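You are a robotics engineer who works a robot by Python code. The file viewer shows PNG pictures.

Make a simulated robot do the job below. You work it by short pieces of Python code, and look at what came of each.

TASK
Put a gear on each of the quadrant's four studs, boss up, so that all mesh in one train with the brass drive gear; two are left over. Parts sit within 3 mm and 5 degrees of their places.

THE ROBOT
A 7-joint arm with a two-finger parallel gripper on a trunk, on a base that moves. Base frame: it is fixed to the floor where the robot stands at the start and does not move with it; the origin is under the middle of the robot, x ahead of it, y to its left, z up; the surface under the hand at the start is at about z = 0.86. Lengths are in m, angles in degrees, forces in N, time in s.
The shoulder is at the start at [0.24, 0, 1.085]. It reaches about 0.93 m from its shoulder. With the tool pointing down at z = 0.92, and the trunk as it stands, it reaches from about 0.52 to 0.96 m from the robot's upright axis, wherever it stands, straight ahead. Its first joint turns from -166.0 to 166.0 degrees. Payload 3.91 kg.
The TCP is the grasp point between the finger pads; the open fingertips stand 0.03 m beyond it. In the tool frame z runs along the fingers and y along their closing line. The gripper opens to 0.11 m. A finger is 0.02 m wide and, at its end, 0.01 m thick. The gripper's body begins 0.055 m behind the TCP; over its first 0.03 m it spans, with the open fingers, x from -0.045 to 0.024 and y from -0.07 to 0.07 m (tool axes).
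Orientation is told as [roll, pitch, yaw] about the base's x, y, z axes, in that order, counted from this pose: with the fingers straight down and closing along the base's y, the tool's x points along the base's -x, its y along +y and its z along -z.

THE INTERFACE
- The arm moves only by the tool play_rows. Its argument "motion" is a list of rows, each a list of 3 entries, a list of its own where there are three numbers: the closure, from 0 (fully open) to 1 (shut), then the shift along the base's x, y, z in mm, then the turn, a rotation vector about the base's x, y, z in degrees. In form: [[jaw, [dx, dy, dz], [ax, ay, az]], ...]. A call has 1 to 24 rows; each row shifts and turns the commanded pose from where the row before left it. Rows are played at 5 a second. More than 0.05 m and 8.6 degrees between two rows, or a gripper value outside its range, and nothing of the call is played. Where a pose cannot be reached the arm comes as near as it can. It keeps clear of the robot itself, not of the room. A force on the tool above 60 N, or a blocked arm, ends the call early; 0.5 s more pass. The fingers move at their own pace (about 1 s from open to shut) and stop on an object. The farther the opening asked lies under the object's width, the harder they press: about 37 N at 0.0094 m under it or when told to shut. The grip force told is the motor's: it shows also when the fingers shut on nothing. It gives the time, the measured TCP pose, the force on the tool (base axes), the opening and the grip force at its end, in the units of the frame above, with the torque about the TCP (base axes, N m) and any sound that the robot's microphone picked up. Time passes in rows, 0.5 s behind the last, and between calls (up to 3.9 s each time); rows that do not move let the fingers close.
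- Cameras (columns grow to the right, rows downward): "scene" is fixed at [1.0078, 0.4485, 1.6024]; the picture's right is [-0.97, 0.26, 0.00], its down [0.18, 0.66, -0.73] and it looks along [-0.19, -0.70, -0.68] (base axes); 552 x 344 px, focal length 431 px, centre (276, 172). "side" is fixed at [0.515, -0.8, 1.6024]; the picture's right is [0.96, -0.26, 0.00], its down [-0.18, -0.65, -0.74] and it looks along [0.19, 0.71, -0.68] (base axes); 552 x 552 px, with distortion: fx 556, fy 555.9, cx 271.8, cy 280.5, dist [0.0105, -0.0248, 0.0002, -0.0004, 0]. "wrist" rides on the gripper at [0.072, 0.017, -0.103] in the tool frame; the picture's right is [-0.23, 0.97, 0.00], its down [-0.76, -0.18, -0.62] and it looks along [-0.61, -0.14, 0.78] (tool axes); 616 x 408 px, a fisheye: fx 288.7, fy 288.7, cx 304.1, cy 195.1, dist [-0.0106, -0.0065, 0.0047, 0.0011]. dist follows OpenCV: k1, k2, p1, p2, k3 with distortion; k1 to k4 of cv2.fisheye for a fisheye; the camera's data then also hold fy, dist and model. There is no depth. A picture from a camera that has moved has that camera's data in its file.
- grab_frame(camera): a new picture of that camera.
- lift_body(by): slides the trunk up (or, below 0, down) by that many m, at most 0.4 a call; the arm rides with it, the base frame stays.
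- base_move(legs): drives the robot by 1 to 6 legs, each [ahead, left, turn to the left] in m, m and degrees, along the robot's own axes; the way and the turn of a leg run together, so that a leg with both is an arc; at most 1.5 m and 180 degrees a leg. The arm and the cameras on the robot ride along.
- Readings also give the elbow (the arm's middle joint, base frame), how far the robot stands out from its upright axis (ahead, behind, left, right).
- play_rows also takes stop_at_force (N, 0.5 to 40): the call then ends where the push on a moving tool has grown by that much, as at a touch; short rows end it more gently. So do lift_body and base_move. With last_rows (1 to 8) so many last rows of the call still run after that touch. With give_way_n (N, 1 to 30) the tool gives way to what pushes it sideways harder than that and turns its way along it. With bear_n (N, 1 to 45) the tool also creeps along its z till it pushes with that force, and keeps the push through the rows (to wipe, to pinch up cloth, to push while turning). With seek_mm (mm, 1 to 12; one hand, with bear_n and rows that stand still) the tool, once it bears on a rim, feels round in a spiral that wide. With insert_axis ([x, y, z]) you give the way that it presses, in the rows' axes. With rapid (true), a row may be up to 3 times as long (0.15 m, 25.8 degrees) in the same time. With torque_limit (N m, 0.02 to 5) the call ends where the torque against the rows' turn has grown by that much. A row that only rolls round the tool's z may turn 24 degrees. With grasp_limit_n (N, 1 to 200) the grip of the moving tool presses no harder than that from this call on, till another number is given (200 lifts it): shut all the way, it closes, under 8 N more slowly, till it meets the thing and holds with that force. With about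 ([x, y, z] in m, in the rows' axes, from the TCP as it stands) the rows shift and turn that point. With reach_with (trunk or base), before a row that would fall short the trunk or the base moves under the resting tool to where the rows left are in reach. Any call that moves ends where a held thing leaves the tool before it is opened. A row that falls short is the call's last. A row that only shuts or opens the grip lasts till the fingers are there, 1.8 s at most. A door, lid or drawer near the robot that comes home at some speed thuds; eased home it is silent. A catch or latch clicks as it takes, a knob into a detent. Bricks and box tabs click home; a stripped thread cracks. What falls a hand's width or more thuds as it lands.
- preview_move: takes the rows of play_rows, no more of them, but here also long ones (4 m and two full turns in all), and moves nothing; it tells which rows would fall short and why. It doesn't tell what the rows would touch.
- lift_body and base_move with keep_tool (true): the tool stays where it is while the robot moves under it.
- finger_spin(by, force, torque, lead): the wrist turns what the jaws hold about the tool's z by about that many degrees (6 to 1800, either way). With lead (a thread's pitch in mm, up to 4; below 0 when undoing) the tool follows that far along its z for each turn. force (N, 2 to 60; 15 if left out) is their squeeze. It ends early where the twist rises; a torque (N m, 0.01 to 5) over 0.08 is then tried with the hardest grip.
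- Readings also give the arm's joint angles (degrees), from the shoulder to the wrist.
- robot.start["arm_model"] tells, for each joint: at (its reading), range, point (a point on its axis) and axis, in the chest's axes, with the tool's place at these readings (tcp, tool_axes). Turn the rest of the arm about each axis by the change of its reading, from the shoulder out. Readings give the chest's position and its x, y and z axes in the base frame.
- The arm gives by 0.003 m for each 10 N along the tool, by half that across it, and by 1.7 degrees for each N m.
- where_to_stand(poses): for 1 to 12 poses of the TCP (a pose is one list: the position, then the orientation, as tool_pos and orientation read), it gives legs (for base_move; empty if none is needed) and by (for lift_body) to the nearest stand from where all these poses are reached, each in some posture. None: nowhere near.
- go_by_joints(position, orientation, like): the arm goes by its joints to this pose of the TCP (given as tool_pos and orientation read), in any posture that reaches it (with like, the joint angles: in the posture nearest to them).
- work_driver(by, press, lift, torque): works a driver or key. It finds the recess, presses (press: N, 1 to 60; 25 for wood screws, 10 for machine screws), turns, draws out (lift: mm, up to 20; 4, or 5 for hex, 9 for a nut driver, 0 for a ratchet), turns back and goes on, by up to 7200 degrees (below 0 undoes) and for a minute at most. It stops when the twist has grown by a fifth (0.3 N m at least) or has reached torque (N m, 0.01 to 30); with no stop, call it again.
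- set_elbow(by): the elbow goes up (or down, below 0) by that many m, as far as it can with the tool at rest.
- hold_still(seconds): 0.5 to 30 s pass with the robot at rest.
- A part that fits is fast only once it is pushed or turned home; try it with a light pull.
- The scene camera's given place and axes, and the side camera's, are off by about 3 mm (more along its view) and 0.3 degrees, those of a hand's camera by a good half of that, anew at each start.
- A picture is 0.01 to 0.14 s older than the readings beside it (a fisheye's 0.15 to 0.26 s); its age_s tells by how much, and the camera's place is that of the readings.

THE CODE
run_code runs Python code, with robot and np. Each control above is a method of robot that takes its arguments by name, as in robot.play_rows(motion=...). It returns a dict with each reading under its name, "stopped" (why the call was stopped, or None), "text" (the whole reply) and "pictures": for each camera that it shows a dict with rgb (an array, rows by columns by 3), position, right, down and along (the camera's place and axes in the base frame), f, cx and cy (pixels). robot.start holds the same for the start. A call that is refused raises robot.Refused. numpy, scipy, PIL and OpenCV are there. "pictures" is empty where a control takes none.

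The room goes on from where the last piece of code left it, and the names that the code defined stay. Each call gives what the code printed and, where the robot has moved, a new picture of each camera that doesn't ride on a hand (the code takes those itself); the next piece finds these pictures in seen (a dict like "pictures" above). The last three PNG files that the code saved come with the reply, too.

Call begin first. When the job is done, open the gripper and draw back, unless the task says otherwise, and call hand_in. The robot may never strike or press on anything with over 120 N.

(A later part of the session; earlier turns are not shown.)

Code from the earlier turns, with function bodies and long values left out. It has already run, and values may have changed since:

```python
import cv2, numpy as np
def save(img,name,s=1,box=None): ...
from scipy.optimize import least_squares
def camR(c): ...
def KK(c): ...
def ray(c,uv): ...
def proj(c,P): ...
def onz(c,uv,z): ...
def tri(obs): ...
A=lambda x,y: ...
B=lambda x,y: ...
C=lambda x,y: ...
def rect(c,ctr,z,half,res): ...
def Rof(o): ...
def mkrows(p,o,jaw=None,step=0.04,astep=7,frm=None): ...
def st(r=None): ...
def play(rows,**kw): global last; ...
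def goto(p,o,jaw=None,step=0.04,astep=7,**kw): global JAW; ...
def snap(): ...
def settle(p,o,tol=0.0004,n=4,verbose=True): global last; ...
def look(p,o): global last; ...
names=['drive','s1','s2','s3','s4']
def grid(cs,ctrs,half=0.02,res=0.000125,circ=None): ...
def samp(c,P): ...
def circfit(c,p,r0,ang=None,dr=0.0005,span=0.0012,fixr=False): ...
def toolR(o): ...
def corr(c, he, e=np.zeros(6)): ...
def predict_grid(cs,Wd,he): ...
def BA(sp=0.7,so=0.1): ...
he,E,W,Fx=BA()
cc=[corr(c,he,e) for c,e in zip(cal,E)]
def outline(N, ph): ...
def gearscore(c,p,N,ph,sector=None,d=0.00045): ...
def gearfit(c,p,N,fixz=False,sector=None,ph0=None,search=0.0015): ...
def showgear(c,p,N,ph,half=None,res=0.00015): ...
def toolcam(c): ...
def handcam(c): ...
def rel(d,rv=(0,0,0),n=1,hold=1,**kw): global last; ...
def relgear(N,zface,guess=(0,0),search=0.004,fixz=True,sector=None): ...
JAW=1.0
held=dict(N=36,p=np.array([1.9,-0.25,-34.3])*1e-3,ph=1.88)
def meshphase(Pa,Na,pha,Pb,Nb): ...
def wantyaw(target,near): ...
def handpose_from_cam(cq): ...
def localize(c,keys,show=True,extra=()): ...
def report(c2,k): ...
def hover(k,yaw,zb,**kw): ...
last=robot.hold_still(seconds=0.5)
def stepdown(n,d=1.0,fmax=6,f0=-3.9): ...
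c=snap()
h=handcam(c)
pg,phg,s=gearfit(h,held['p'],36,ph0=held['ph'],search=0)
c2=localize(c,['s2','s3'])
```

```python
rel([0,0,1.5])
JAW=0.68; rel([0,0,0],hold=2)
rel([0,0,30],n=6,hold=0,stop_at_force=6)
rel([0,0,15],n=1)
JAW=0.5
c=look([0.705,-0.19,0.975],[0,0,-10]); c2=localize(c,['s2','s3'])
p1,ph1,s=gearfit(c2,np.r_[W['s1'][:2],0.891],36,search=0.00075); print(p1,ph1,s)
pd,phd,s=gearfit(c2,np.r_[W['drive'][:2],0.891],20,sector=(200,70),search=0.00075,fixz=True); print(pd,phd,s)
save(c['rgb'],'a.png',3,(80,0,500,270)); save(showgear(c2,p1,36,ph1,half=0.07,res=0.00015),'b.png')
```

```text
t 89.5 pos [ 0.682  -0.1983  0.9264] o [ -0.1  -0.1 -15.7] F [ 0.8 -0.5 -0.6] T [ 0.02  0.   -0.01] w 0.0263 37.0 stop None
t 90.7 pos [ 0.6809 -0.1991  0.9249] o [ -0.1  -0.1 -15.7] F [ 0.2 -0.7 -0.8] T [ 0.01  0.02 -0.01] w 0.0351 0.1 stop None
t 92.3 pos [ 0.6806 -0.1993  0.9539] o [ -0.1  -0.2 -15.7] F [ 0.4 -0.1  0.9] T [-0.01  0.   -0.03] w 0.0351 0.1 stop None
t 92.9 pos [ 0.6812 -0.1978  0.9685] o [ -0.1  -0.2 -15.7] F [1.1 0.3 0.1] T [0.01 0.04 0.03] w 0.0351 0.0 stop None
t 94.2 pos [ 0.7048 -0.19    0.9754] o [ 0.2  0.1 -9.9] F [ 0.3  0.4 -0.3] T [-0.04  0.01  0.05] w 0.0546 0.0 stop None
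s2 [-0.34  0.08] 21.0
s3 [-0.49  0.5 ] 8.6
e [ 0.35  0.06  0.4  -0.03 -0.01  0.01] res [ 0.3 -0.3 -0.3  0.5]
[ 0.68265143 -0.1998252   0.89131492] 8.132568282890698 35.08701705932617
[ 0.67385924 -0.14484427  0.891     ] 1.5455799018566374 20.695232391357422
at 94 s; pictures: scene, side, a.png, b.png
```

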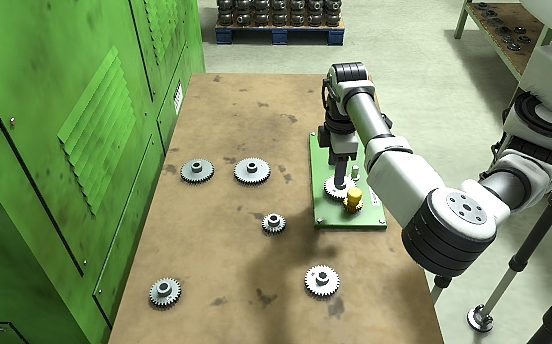

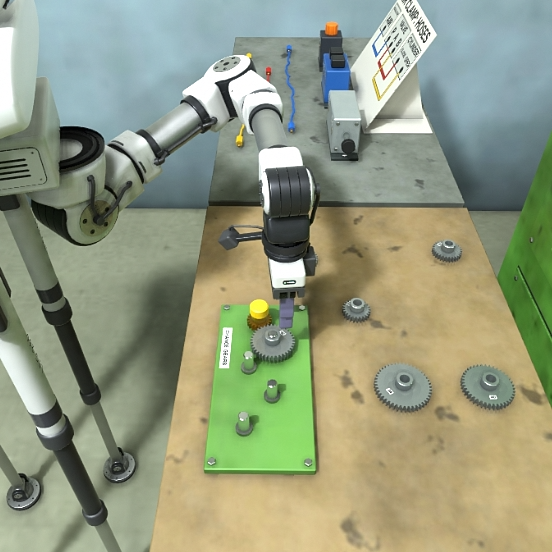

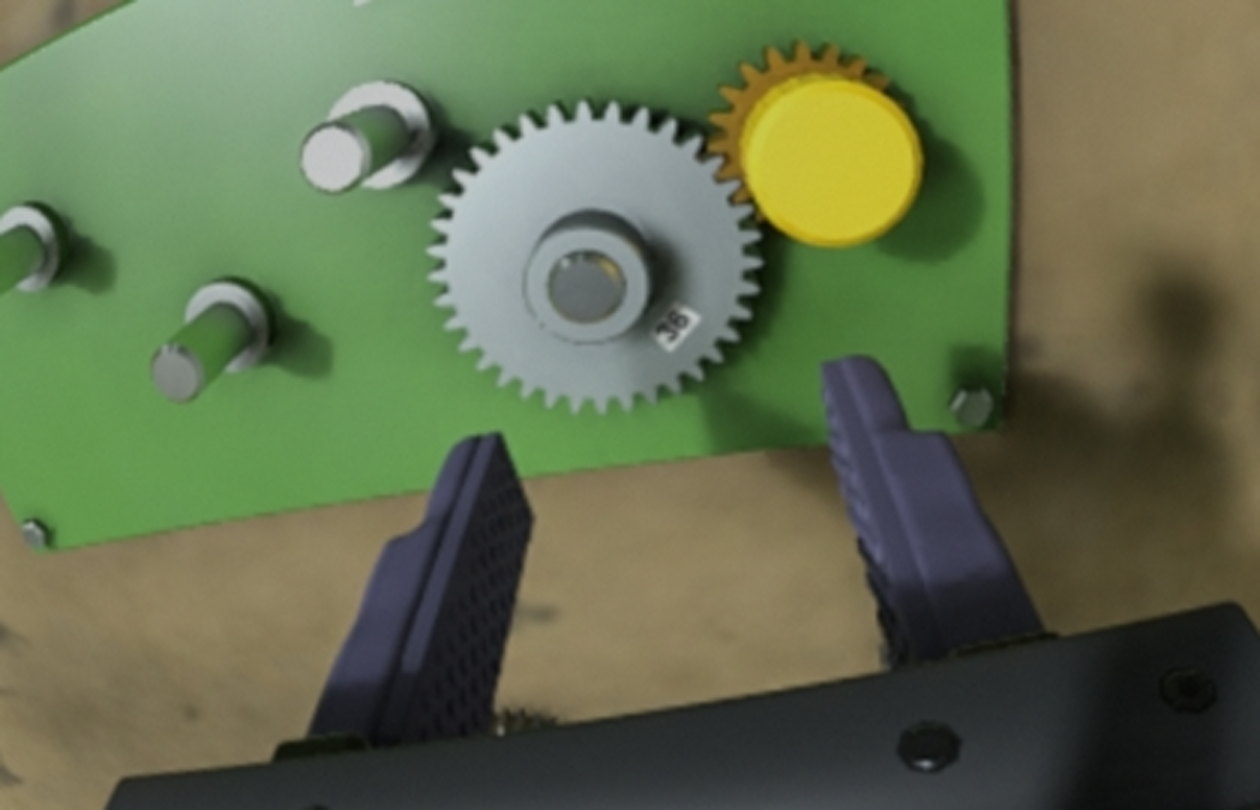

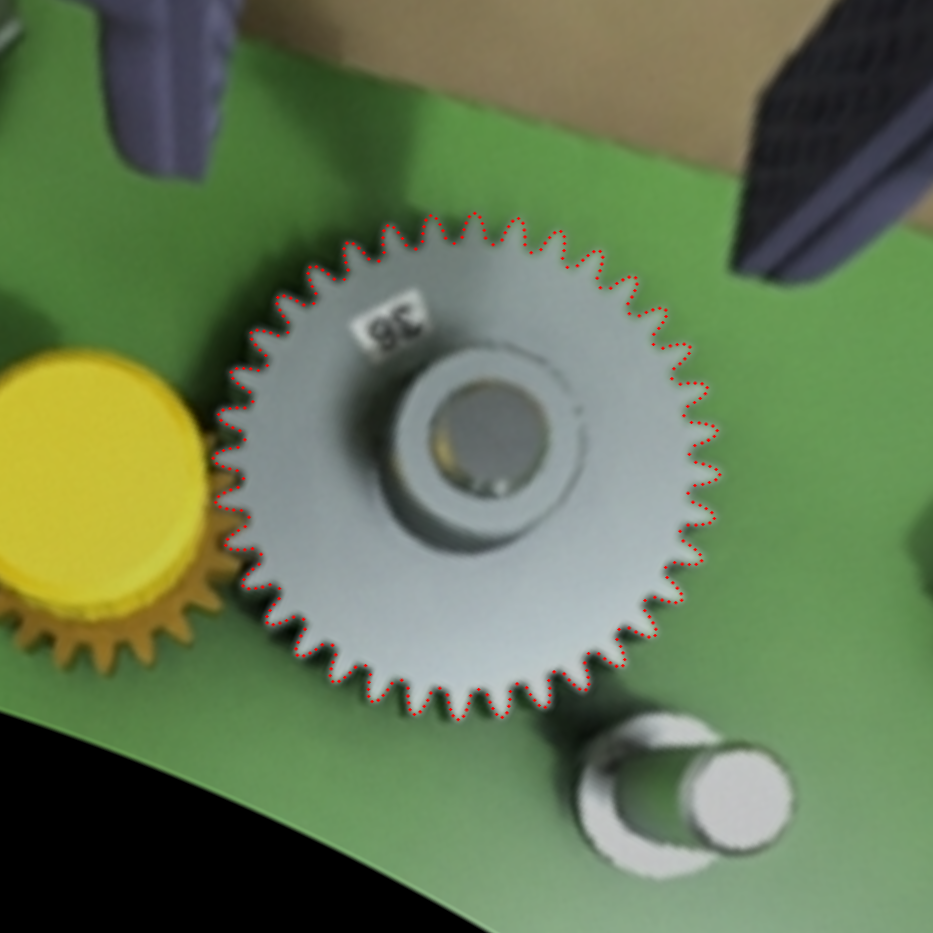

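```python
placed={'s1':(36,ph1)}
JAW=0.58
g=W['gC']
goto([0.76,-0.17,0.99],[0,0,0],step=0.03)
c=look([g[0],g[1],0.96],[0,0,0])
c,h,p,ph=relgear(24,0.8715-0.96)
rel([p[0]*1000-0.5,p[1]*1000,-30],n=4)
c,h,p,ph=relgear(24,0.8715-0.930,fixz=False,search=0.00225)
save(c['rgb'],'a.png',3,(150,30,470,270)); save(showgear(h,p,24,ph),'b.png')
```

```text
t 95.4 pos [ 0.7579 -0.1696  0.9904] o [ 0.  -0.1  0.2] F [-1.  -0.4 -1.1] T [-0.01 -0.01 -0.03] w 0.0461 0.1 stop None
t 97.1 pos [ 0.8558 -0.1476  0.96  ] o [ 0.1  0.1 -0.1] F [ 0.3 -0.1  0.3] T [0.03 0.01 0.01] w 0.0461 0.2 stop None
rel [  1.41  -0.22 -88.5 ] ph 13.88 score 27.6
t 98.2 pos [ 0.8584 -0.1496  0.9304] o [ 0.1  0.2 -0.1] F [ 0.1 -0.7  0.2] T [-0.01  0.02 -0.02] w 0.0461 0.0 stop None
rel [ -0.88   1.46 -59.83] ph 13.83 score 26.3
at 98 s; pictures: scene, side, a.png, b.png
```

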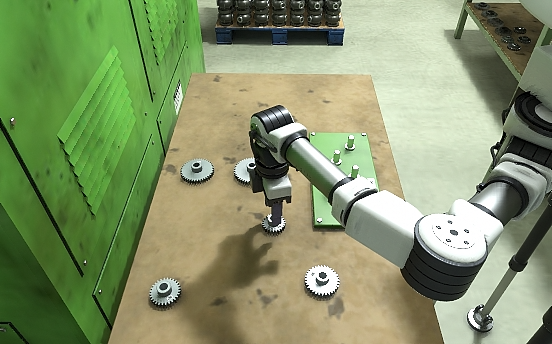

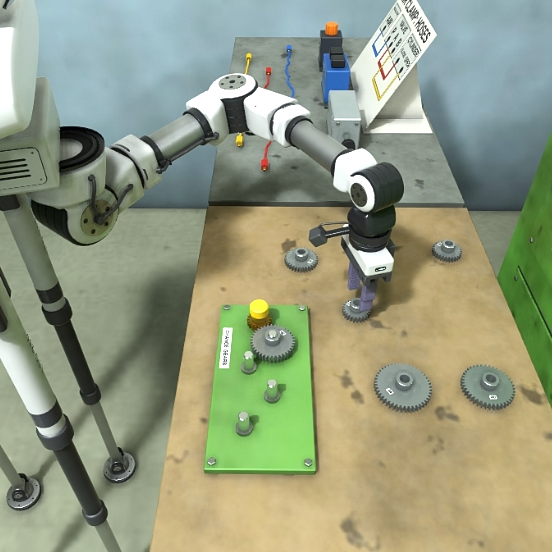

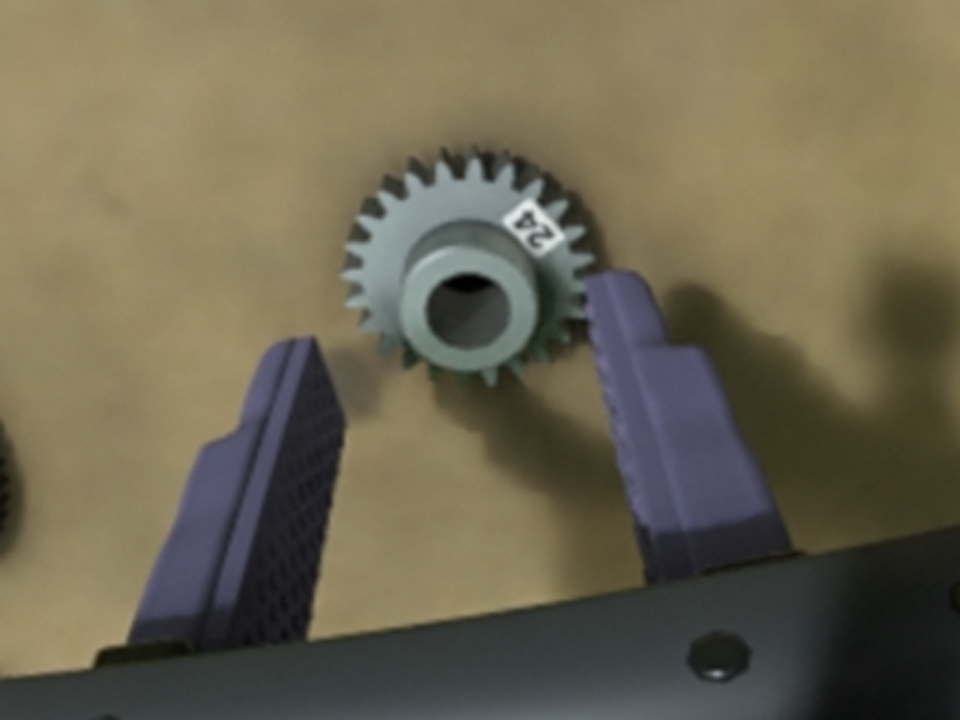

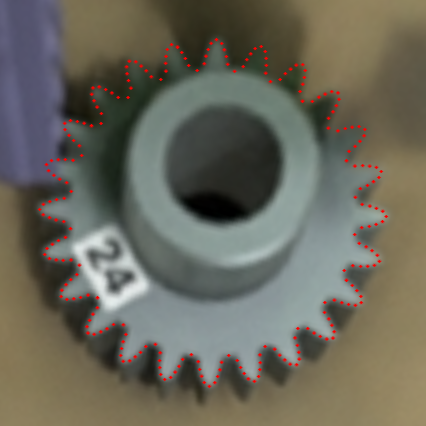

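```python
def finish_pick(N,p):
    global JAW,held
    rel([p[0]*1000,p[1]*1000,p[2]*1000+36.5],n=6,hold=0,stop_at_force=4)
    if last['stopped']: return False
    rel([0,0,0])
    c,h,p,ph=relgear(N,-0.0365,fixz=False,search=0.00225)
    if np.hypot(p[0],p[1])>0.004: return False
    rel([p[0]*1000,p[1]*1000,max(p[2]*1000+33.3,-4)],n=2)
    c,h,p,ph=relgear(N,-0.0335,fixz=False,search=0.0015)
    JAW=1.0; rel([0,0,0],hold=2)
    rel([0,0,20],n=4); rel([0,0,60],n=3,hold=2)
    c,h,p,ph=relgear(N,p[2],guess=(p[0],0),fixz=False,search=0.0015)
    q,rr=circfit(h,p+[0,0,0.015],0.008); print('bore',(q*1000).round(2),rr)
    held=dict(N=N,p=p,ph=ph)
    save(c['rgb'],'a.png',3,(150,30,470,270)); save(showgear(h,p,N,ph),'b.png'); return True
print(finish_pick(24,p))
```

```text
t 99.7 pos [ 0.8589 -0.1482  0.9074] o [ 0.1  0.1 -0.1] F [ 0.   0.2 -0.5] T [-0.03  0.04  0.  ] w 0.0461 0.1 stop None
t 100.2 pos [ 0.8588 -0.1483  0.9076] o [ 0.1  0.1 -0.1] F [-0.1  0.8  0.8] T [ 0.    0.   -0.01] w 0.0461 0.0 stop None
rel [-6.900e-01 -1.000e-02 -3.679e+01] ph 13.68 score 24.8
t 101.0 pos [ 0.8589 -0.1501  0.9036] o [ 0.1  0.2 -0.1] F [ 0.8  0.1 -0.2] T [0.02 0.04 0.  ] w 0.0461 0.0 stop None
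rel [ -0.82  -0.05 -32.19] ph 13.68 score 25.5
t 102.2 pos [ 0.8589 -0.1501  0.9036] o [ 0.1  0.1 -0.1] F [-0.1  0.1  0.5] T [0.   0.03 0.  ] w 0.0264 37.0 stop None
t 103.3 pos [ 0.8582 -0.1488  0.9241] o [ 0.1  0.1 -0.1] F [-0.5 -0.2 -2.2] T [0.01 0.01 0.  ] w 0.0264 36.2 stop None
t 104.4 pos [ 0.8576 -0.1491  0.9828] o [ 0.1  0.2 -0.1] F [-0.4  0.1 -2.4] T [ 0.01 -0.02 -0.03] w 0.0264 36.5 stop None
rel [ -0.28  -0.31 -32.76] ph 13.66 score 20.9
bore [ -0.17  -0.26 -17.76] 0.00817992218194502
True
at 104 s; pictures: scene, side, a.png, b.png
```

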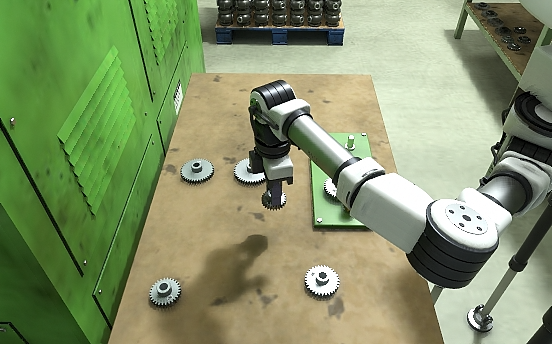

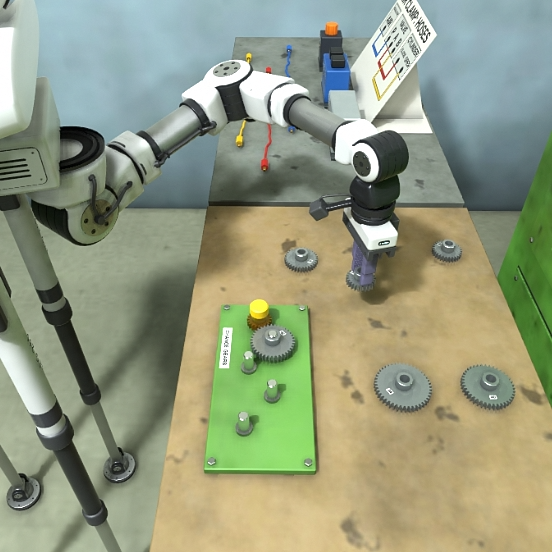

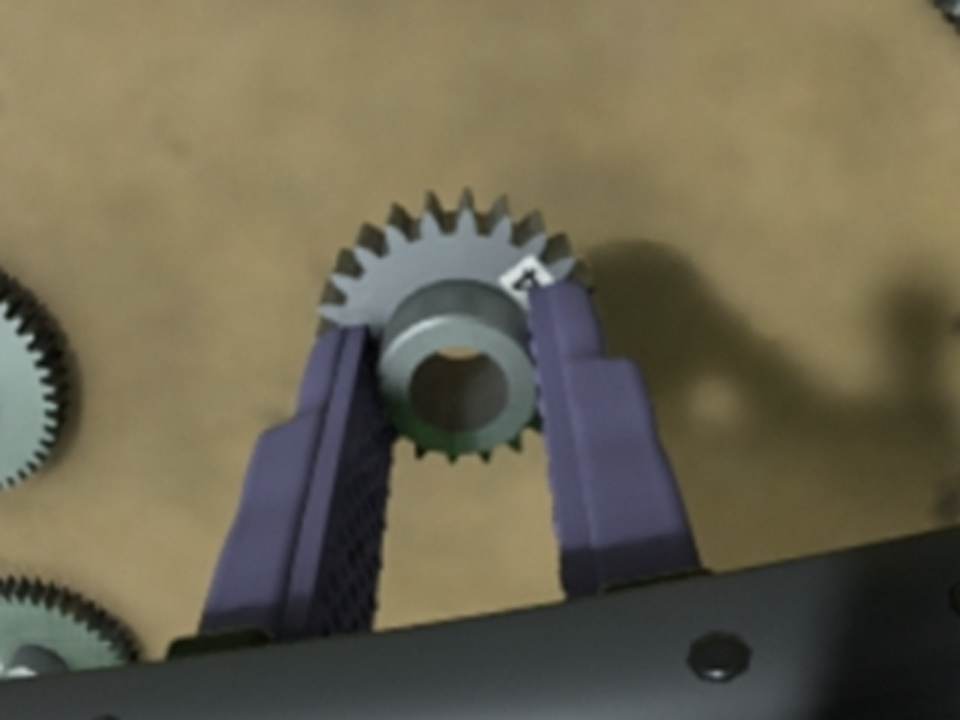

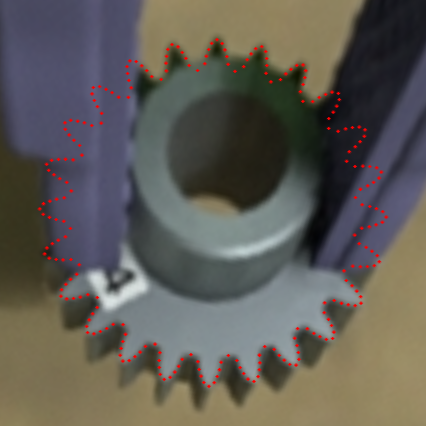

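```python
held['p']=np.array([-0.5,-0.28,-32.4])*1e-3
tph=meshphase(W['s1'],36,ph1,W['s2'],24); yaw=wantyaw(tph,-3); print(tph,yaw)
goto([0.72,-0.21,1.0],[0,0,yaw/2],step=0.03)
goto([0.634,-0.233,0.99],[0,0,yaw],step=0.015)
hover('s2',yaw,0.918)
print(last['joint angles'])
c=snap(); c2=localize(c,['s1','s3','s4']); d,o=report(c2,'s2')
print(gearfit(c2,np.r_[W['s1'][:2],0.8913],36,search=0.00075,fixz=True))
save(c['rgb'],'a.png',3,(80,0,500,270)); save(grid([c2],[W[k] for k in names],circ=[.0155]+[.0064]*4),'b.png')
```

```text
5.325822994223245 -8.338866695233168
t 106.1 pos [ 0.7196 -0.2103  0.9998] o [ 0.1 -0.1 -4.1] F [-0.9 -0.7 -3.1] T [0.07 0.01 0.03] w 0.0264 37.1 stop None
t 107.6 pos [ 0.635  -0.233   0.9908] o [-0.3  0.  -8.6] F [ 0.4  0.2 -2.2] T [ 0.02  0.01 -0.01] w 0.0264 37.0 stop None
t 109.0 pos [ 0.6345 -0.2315  0.9642] o [ 0.2  0.1 -8.2] F [-0.3 -0.3 -2.5] T [ 0.01 -0.01  0.02] w 0.0264 37.1 stop None
[-25.1, 106.2, 80.5, 136.1, 71.8, 85.0, 76.7]
s1 [-0.83  1.28] 9.3
s3 [-1.8  -1.57] 7.7
s4 [-1.13  1.86] 7.2
e [ 1.57 -0.39 -0.43 -0.14  0.12  0.07] res [-3.3  0.5  7.3 -1.  -4.6  0.7]
hand [ 0.6354 -0.2326  0.9622] [ 0.02  0.19 -8.12] gear bottom - stud top (mm) [1.76 0.44 8.32] gear phase 5.54
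(array([ 0.68429942, -0.20091451,  0.8913    ]), np.float64(8.186043746136745), np.float64(11.244635581970215))
at 109 s; pictures: scene, side, a.png, b.png
```

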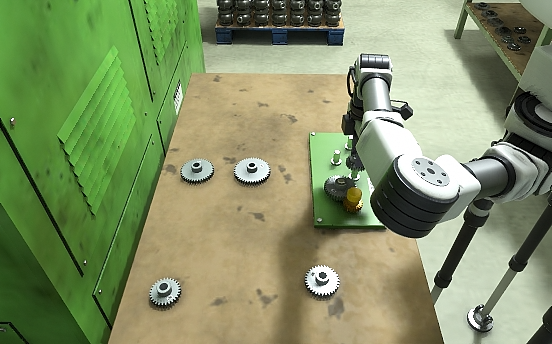

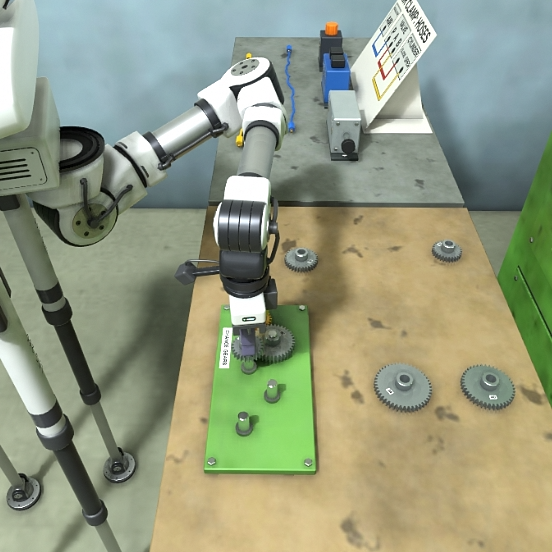

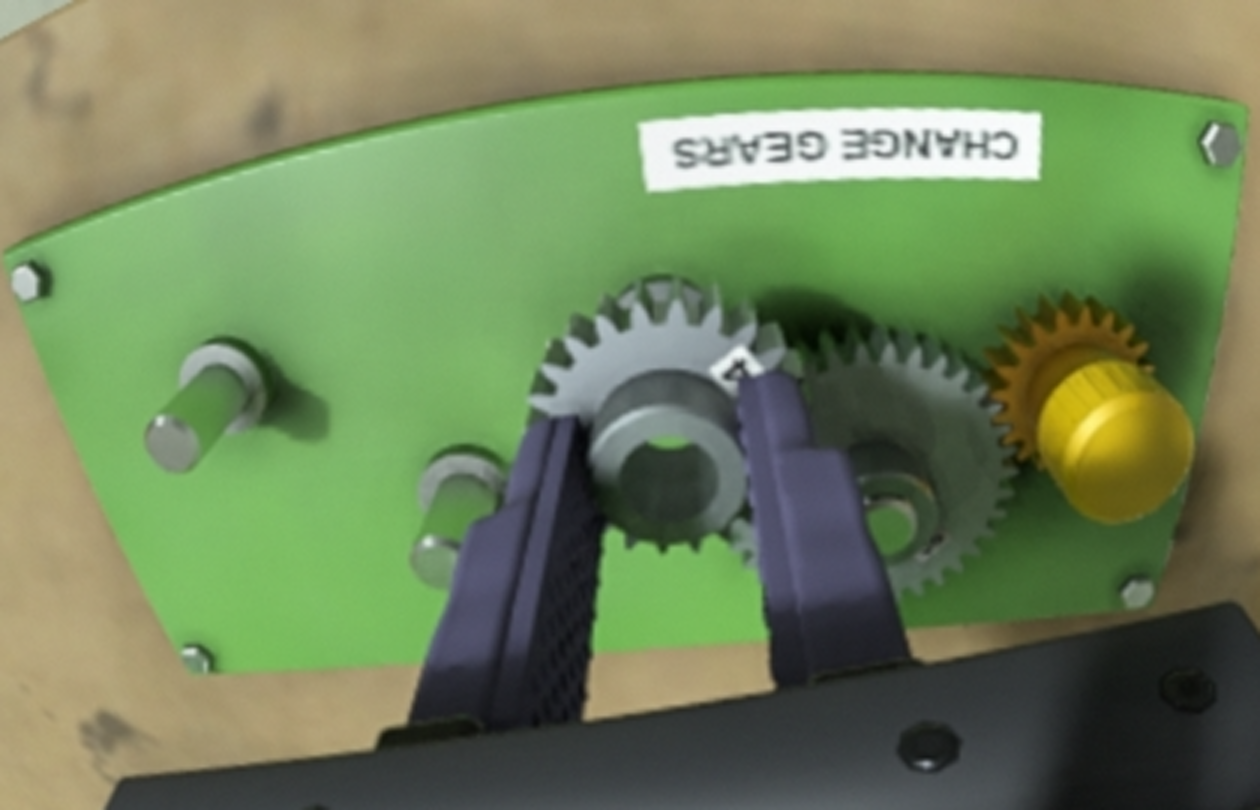

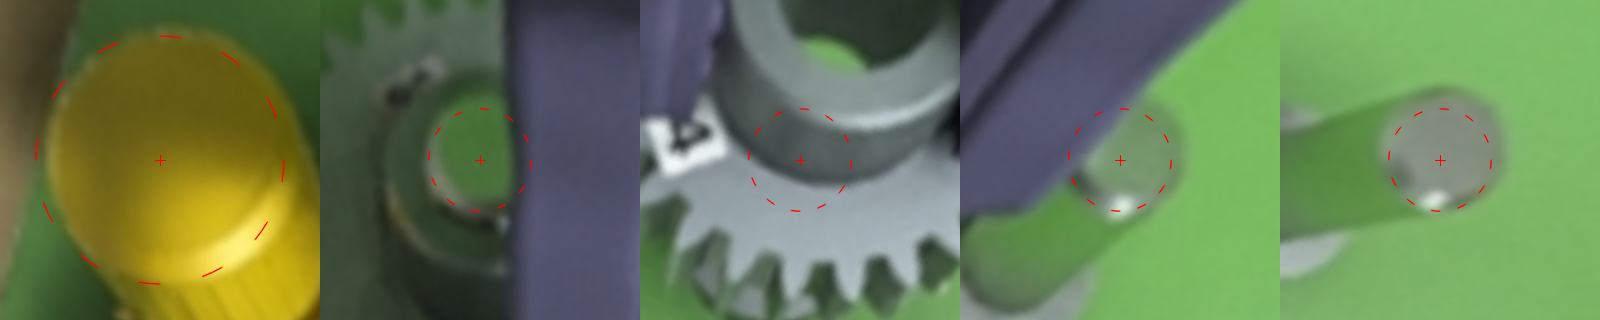

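```python
lab0=onz(c2,[(80+840/3,150/3)],0.874)[0]; print(lab0)
def labcorners(cq,z=0.874,ctr=lab0,show=False):
    res=0.0002; half=0.06
    im=rect(cq,ctr,z,half,res); n=im.shape[0]
    b=im[...,2].astype(float); g=im[...,1].astype(float)
    m=((b/(g+1)>0.85)&(g>90)).astype(np.uint8)
    m=cv2.morphologyEx(m,cv2.MORPH_CLOSE,np.ones((15,15),np.uint8))
    nn,lb,stt,cen=cv2.connectedComponentsWithStats(m)
    i=min(range(1,nn),key=lambda i:np.hypot(*(cen[i]-n/2))+(1e4 if stt[i,4]<8000 else 0))
    cnt=max(cv2.findContours((lb==i).astype(np.uint8),cv2.RETR_EXTERNAL,cv2.CHAIN_APPROX_NONE)[0],key=len)
    mm=np.zeros_like(m); cv2.drawContours(mm,[cnt],-1,1,-1); ys,xs=np.nonzero(mm)
    XY=np.c_[ctr[0]-(ys-n/2+.5)*res,ctr[1]-(xs-n/2+.5)*res]; mu=XY.mean(0); w,v=np.linalg.eigh(np.cov(XY.T))
    ax=v[:,1]*np.sign(v[1,1])
    return mu,np.degrees(np.arctan2(ax[1],ax[0])),np.sqrt(12*w)*1000
lo=[]
for i in (1,4,5,6,7,9):
    mu,a,sz=labcorners(cc[i]); print(i,mu.round(4),round(a,2),sz.round(1)); lo.append((cc[i],proj(cc[i],np.r_[mu,0.874])[0]))
print(tri(lo))
mu,a,sz=labcorners(corr(c,he)); print(mu.round(4),a,sz)
```

```text
[ 0.60848809 -0.18264674  0.874     ]
1 [ 0.6057 -0.1792] 74.22 [15.8 89.7]
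4 [ 0.606  -0.1794] 73.95 [15.8 89.4]
5 [ 0.606  -0.1791] 74.07 [15.7 89.6]
6 [ 0.6057 -0.1796] 74.17 [15.8 89.2]
7 [ 0.6059 -0.1794] 74.16 [15.8 89.3]
9 [ 0.6058 -0.1795] 74.19 [15.8 89.4]
(array([ 0.60586626, -0.17923187,  0.87367897]), [array([0. , 0.2]), array([0.1, 0. ]), array([ 0.3, -0.1]), array([-0.1,  0.2]), array([-0. , -0.1]), array([0.2, 0. ])])
[ 0.6061 -0.1799] 74.18291241439037 [15.90163592 89.8846965 ]
at 109 s; pictures: none, as the robot has not moved
```

```python
LAB=np.array([0.60587,-0.17932,0.874]); LABA=74.14
def localize2(c,studs=(),gears=(),label=True):
    cq=corr(c,he); ob=[]
    if label:
        mu,a,sz=labcorners(cq,ctr=LAB); print('label',((mu-LAB[:2])*1000).round(2),round(a-LABA,2),sz.round(1))
        if abs(sz[1]-89.4)<1.5 and abs(sz[0]-15.8)<0.6:
            for s in (-1,1):
                u=lambda a:np.array([np.cos(np.radians(a)),np.sin(np.radians(a)),0])
                ob.append((LAB+s*0.026*u(LABA),proj(cq,np.r_[mu,0.874]+s*0.026*u(a)*sz[1]/89.4)[0],0.2))
    def solve():
        def res(e):
            c2=corr(c,he,e); return np.r_[np.ravel([(proj(c2,P)[0]-uv)/s for P,uv,s in ob]),e[:3]/0.8,e[3:]/0.12]
        s=least_squares(res,np.zeros(6),loss='soft_l1',f_scale=1.5); return corr(c,he,s.x),s
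    c2=solve()[0] if ob else cq
    for k in studs:
        q,_=circfit(c2,W[k],0.0064,dr=0.0004,fixr=True); print(k,((q-W[k])*1000).round(2)[:2]); ob.append((W[k],proj(c2,q)[0],0.4))
    phs={}
    for k,N,sec in gears:
        P=np.r_[W[k][:2],0.8913]; q,ph,s=gearfit(c2,P,N,search=0.00075,fixz=True,sector=sec); print(k,((q-P)*1000).round(2)[:2],'ph',round(ph,2),round(s,1)); ob.append((P,proj(c2,q)[0],0.4)); phs[k]=ph
    c2,s=solve(); print('e',s.x.round(2),'res',s.fun[:2*len(ob)].round(1)); return c2,phs
c2,phs=localize2(c,['s4'],[('drive',20,(215,60)),('s1',36,(140,50))]); d,o=report(c2,'s2')
save(grid([c2],[W[k] for k in names],circ=[.0155]+[.0064]*4),'b.png')
```

```text
label [ 0.25 -0.6 ] 0.04 [15.9 89.9]
s4 [ 0.12 -0.1 ]
drive [-0.19 -0.1 ] ph 2.38 16.0
s1 [-0.04 -0.27] ph 7.54 19.9
e [-0.17  0.67 -0.55  0.02 -0.02 -0.01] res [ 0.3 -0.1 -0.7  0.1 -0.1 -0.4  0.2  0.4  0.8 -0.2]
hand [ 0.6337 -0.2315  0.9621] [ 0.2   0.08 -8.2 ] gear bottom - stud top (mm) [0.12 1.63 8.19] gear phase 5.46
at 109 s; pictures: b.png
```

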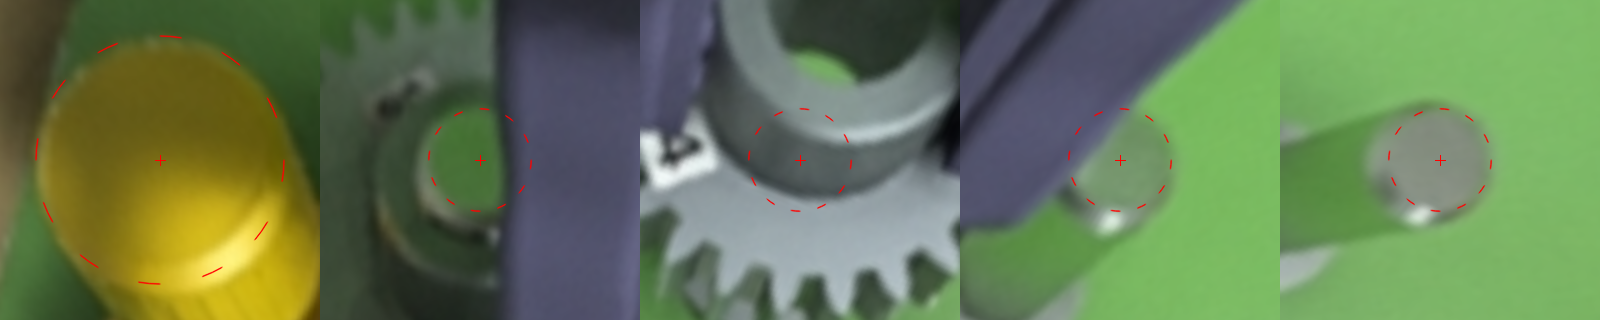

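```python
rel([-0.1,-1.6,-5],n=3,hold=2)
c=snap(); c2,phs=localize2(c,['s4'],[('drive',20,(215,60)),('s1',36,(140,50))]); d,o=report(c2,'s2')
```

```text
t 110.1 pos [ 0.6336 -0.2345  0.9571] o [ 0.1  0.1 -8.2] F [ 0.1  0.  -2.6] T [-0.02 -0.03  0.  ] w 0.0264 36.9 stop None
label [ 0.54 -0.57] 0.02 [15.9 89.8]
s4 [-0.18 -0.03]
drive [-0.3  -0.06] ph 2.9 15.7
s1 [-0.16 -0.29] ph 7.58 20.5
e [-0.39  0.64 -0.4   0.01 -0.    0.03] res [ 0.2 -0.4 -0.6 -0.1  0.3  0.1 -0.   0.8  0.8 -0. ]
hand [ 0.6335 -0.234   0.957 ] [ 0.11  0.07 -8.23] gear bottom - stud top (mm) [-0.11 -0.92  3.11] gear phase 5.43
at 110 s; pictures: scene, side
```

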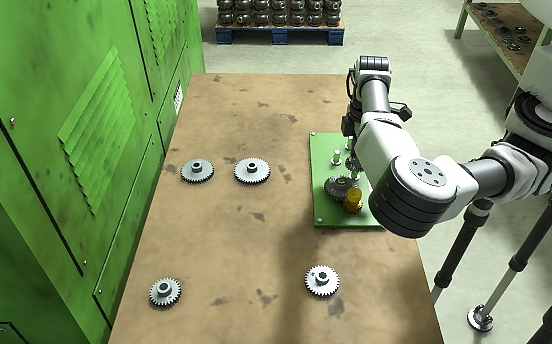

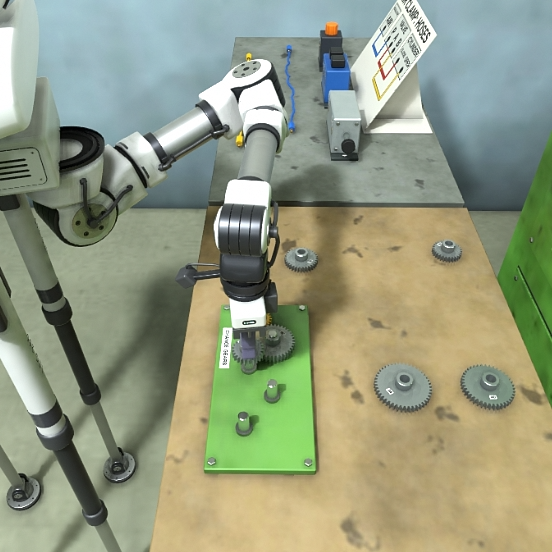

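```python
rel([0.1,0.6,-1.5],n=1,hold=2)
c=snap(); c2,phs=localize2(c,['s4'],[('drive',20,(215,60)),('s1',36,(140,50))]); d,o=report(c2,'s2')
if np.hypot(d[0],d[1])<0.0006:
    rel([0,0,-17],n=12,hold=0,stop_at_force=5)
    last=robot.hold_still(seconds=0.5); print(last['mean force'])
    c=snap(); h=handcam(c); print(gearfit(h,held['p'],24,ph0=held['ph'],search=0))
    c2,phs=localize2(c,['s4'],[('drive',20,(215,60)),('s1',36,(140,50))]); d,o=report(c2,'s2')
save(c['rgb'],'a.png',3,(80,0,500,270))
```

```text
t 110.8 pos [ 0.6337 -0.234   0.9576] o [ 0.1  0.1 -8.2] F [-0.4  0.  -1.2] T [0.   0.01 0.01] w 0.0264 37.7 stop None
label [-0.08 -0.81] -0.01 [15.9 90.1]
s4 [-0.09 -0.6 ]
drive [ 0.14 -0.29] ph 1.62 16.3
s1 [ 0.12 -0.17] ph 7.72 20.6
e [ 0.32  0.99 -1.19  0.02 -0.03  0.04] res [ 0.2  0.  -0.6  0.2  0.4 -0.2  0.8 -0.2  0.2  0. ]
hand [ 0.6334 -0.2339  0.9565] [ 0.05  0.   -8.27] gear bottom - stud top (mm) [-0.13 -0.81  2.58] gear phase 5.4
at 111 s; pictures: scene, side, a.png
```

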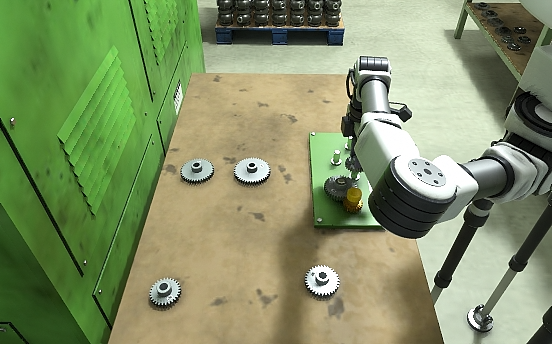

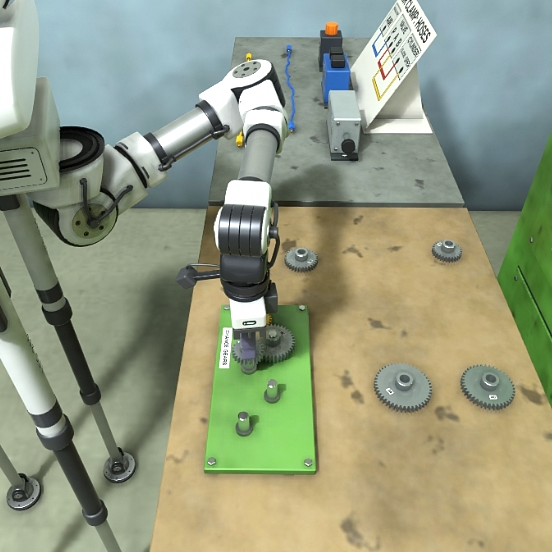

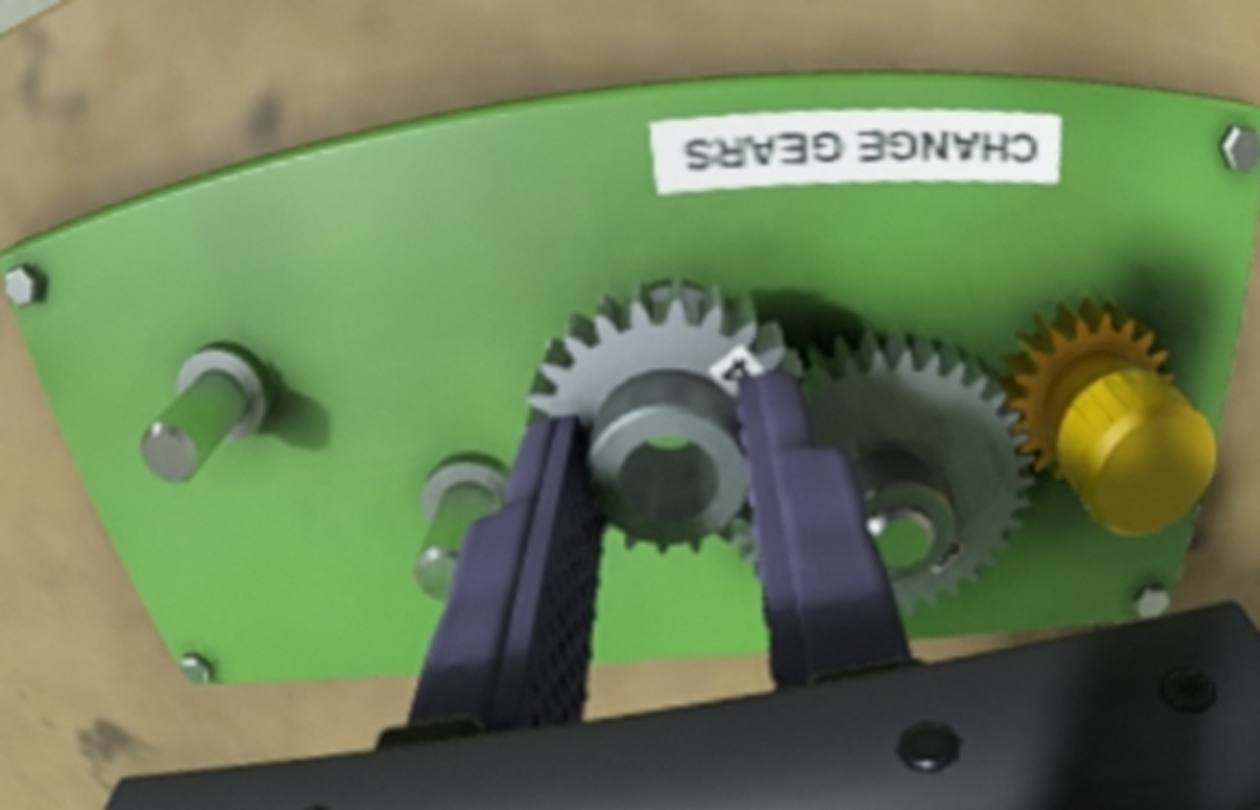

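```python
rel([0.1,0.3,-1.0],n=1,hold=0,stop_at_force=5)
rel([0,0,-15],n=12,hold=0,stop_at_force=5)
last=robot.hold_still(seconds=0.5); print(last['mean force'])
c=snap(); h=handcam(c); print(gearfit(h,held['p'],24,ph0=held['ph'],search=0))
c2,phs=localize2(c,['s4'],[('drive',20,(215,60)),('s1',36,(140,50))]); d,o=report(c2,'s2')
save(c['rgb'],'a.png',3,(80,0,520,270))
```

```text
t 111.2 pos [ 0.6334 -0.2317  0.9563] o [ 0.1  0.1 -8.2] F [ 0.  -0.4 -2.2] T [-0.02  0.    0.  ] w 0.0264 37.2 stop None
t 113.8 pos [ 0.6334 -0.2323  0.9401] o [ 0.1  0.1 -8.2] F [ 0.1  0.3 -2.1] T [-0.02  0.03  0.  ] w 0.0264 37.0 stop None
[-0.19, 0.43, -1.73]
(array([-0.00049437, -0.00020967, -0.03233937]), np.float64(13.714283966252935), np.float64(21.958951950073242))
label [0.42 0.71] 0.04 [15.9 89.6]
s4 [0.13 0.39]
drive [-0.3  -0.31] ph 2.0 15.9
s1 [-0.18 -0.12] ph 7.78 19.2
e [-0.45 -0.65  0.04 -0.03 -0.02 -0.01] res [ 0.1 -0.1 -0.7  0.2 -0.4 -0.3  0.7  0.3  0.4 -0.1]
hand [ 0.6339 -0.2328  0.941 ] [ 0.05  0.14 -8.26] gear bottom - stud top (mm) [  0.28   0.27 -12.88] gear phase 5.4
at 114 s; pictures: scene, side, a.png
```

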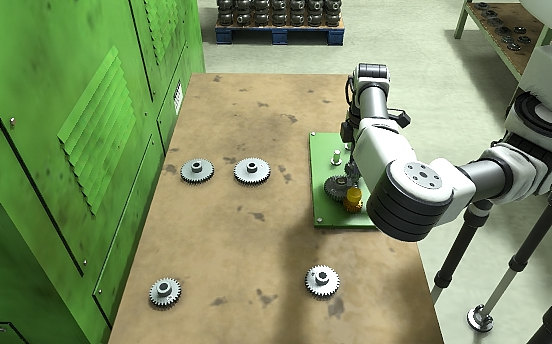

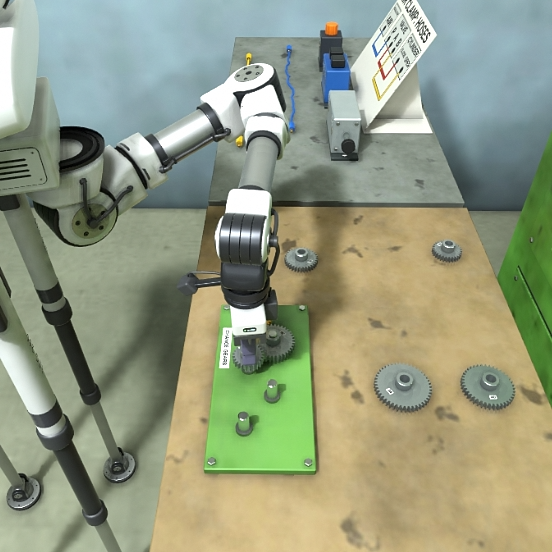

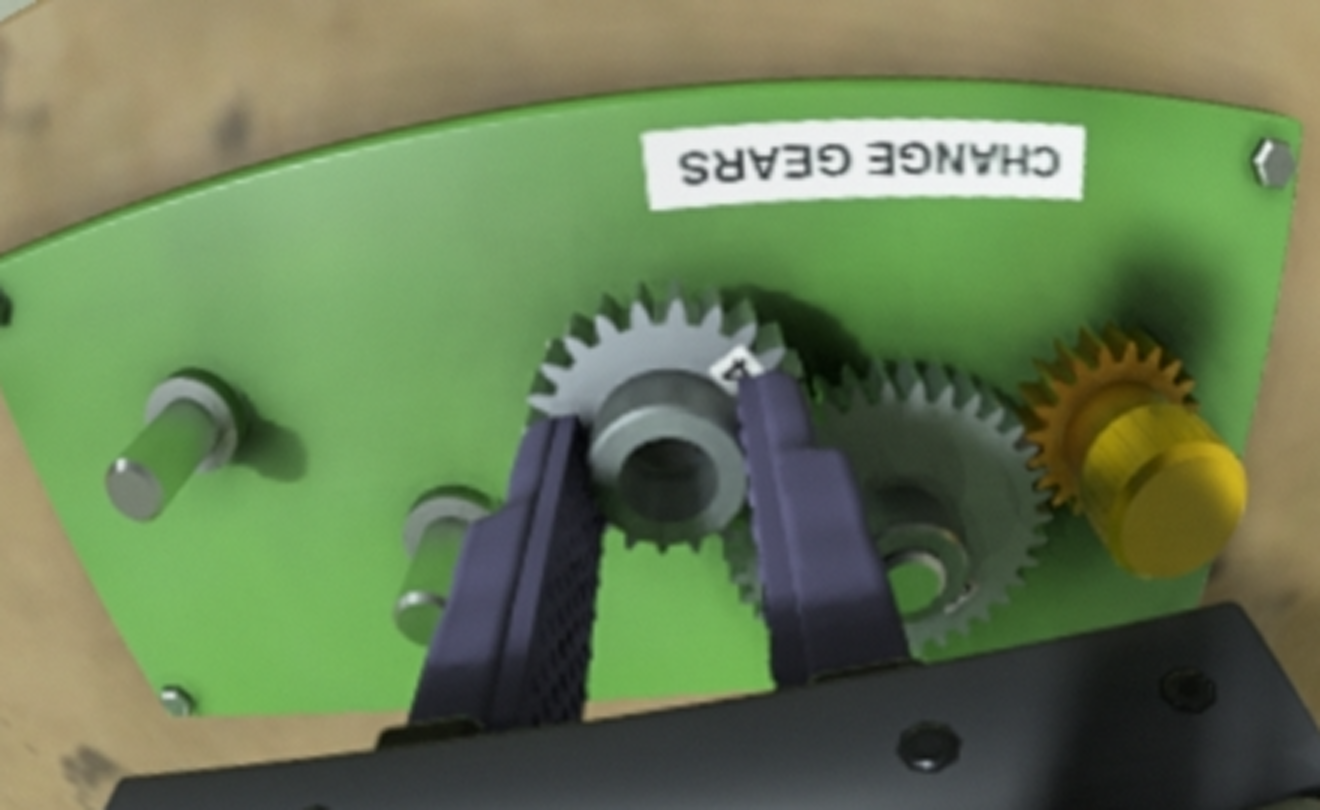

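```python
rel([-0.1,-0.1,-4],n=3,hold=0,stop_at_force=5)
stepdown(17,fmax=6,f0=-2.1)
c=snap(); h=handcam(c); print(gearfit(h,held['p'],24,ph0=held['ph'],search=0))
c2,phs=localize2(c,['s4'],[('s1',36,(140,50))]); d,o=report(c2,'s2')
save(c['rgb'],'a.png',3,(80,0,520,270))
```

```text
t 115.3 pos [ 0.634  -0.2325  0.9362] o [ 0.1  0.1 -8.2] F [ 0.   0.8 -2.5] T [ 0.02 -0.02  0.  ] w 0.0264 37.3 stop None
[ 0.6344 -0.2338  0.9368] [0.1, 0.1, -8.2] [ 0.1 -0.1 -2.1] [0.01, -0.02, 0.03] 0.0264 None
[ 0.6338 -0.233   0.9339] [0.1, 0.1, -8.2] [ 0.1 -0.1 -2.1] [-0.01, 0.0, -0.02] 0.0264 None
[ 0.6337 -0.2328  0.933 ] [0.2, 0.1, -8.3] [ 0.2 -0.  -1.2] [-0.04, 0.0, -0.02] 0.0264 None
[ 0.6334 -0.2329  0.9326] [0.0, 0.0, -8.2] [ 2.2 -0.9 -1.4] [-0.01, -0.09, -0.02] 0.0264 None
[ 0.6343 -0.2329  0.9325] [0.1, 0.1, -8.3] [ 0.1  0.  -2. ] [-0.01, -0.02, 0.01] 0.0264 None
[ 0.6342 -0.2329  0.9322] [0.1, -0.1, -8.2] [ 2.4 -0.4 -1.1] [-0.07, -0.09, -0.02] 0.0264 None
[ 0.6328 -0.2334  0.9307] [0.1, -0.1, -8.2] [ 3.1 -0.9 -1.4] [-0.04, -0.09, 0.01] 0.0264 None
[ 0.6319 -0.2334  0.929 ] [0.1, -0.1, -8.2] [ 3.7 -1.  -1. ] [0.0, -0.09, 0.02] 0.0264 None
[ 0.6336 -0.2329  0.9278] [0.0, -0.1, -8.2] [ 2.7 -2.7 -1.2] [-0.09, -0.09, -0.04] 0.0264 None
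[ 0.6334 -0.2341  0.9248] [0.0, -0.1, -8.2] [ 3.1 -2.3 -0.6] [-0.06, -0.1, -0.02] 0.0264 None
[ 0.6336 -0.2322  0.926 ] [0.1, 0.2, -8.2] [ 0.5 -0.7 -1.5] [0.0, 0.02, -0.02] 0.0264 None
[ 0.6334 -0.2323  0.9237] [0.1, 0.2, -8.2] [ 0.4 -0.1 -1.8] [0.03, -0.02, 0.0] 0.0264 None
[ 0.6329 -0.2332  0.9226] [0.1, 0.2, -8.2] [ 0.3  0.2 -1.1] [0.0, 0.03, 0.01] 0.0264 None
[ 0.633  -0.2332  0.9226] [0.1, 0.2, -8.2] [0.3 0.4 2.2] [0.03, 0.01, 0.0] 0.0264 None
[ 0.633  -0.2332  0.9226] [0.1, 0.2, -8.2] [0.3 0.2 2.8] [0.02, 0.01, 0.02] 0.0264 None
[ 0.633  -0.2332  0.9226] [0.1, 0.2, -8.2] [-0.3  0.5  5.6] [0.04, 0.05, 0.0] 0.0264 None
(array([-0.00070577, -0.00011823, -0.03191613]), np.float64(13.739078906445274), np.float64(23.237220764160156))
label [-1.01  1.07] -0.03 [16. 90.]
s4 [-0.02  0.05]
s1 [-0.23 -0.45] ph 7.24 17.2
e [ 1.2  -0.84 -0.68 -0.05 -0.04  0.03] res [ 0.1  0.1 -0.8  0.2 -0.1 -0.2  1.6  0. ]
hand [ 0.6338 -0.233   0.9233] [ 0.01  0.09 -8.26] gear bottom - stud top (mm) [ 2.000e-01  3.000e-02 -3.066e+01] gear phase 5.4
at 130 s; pictures: scene, side, a.png
```

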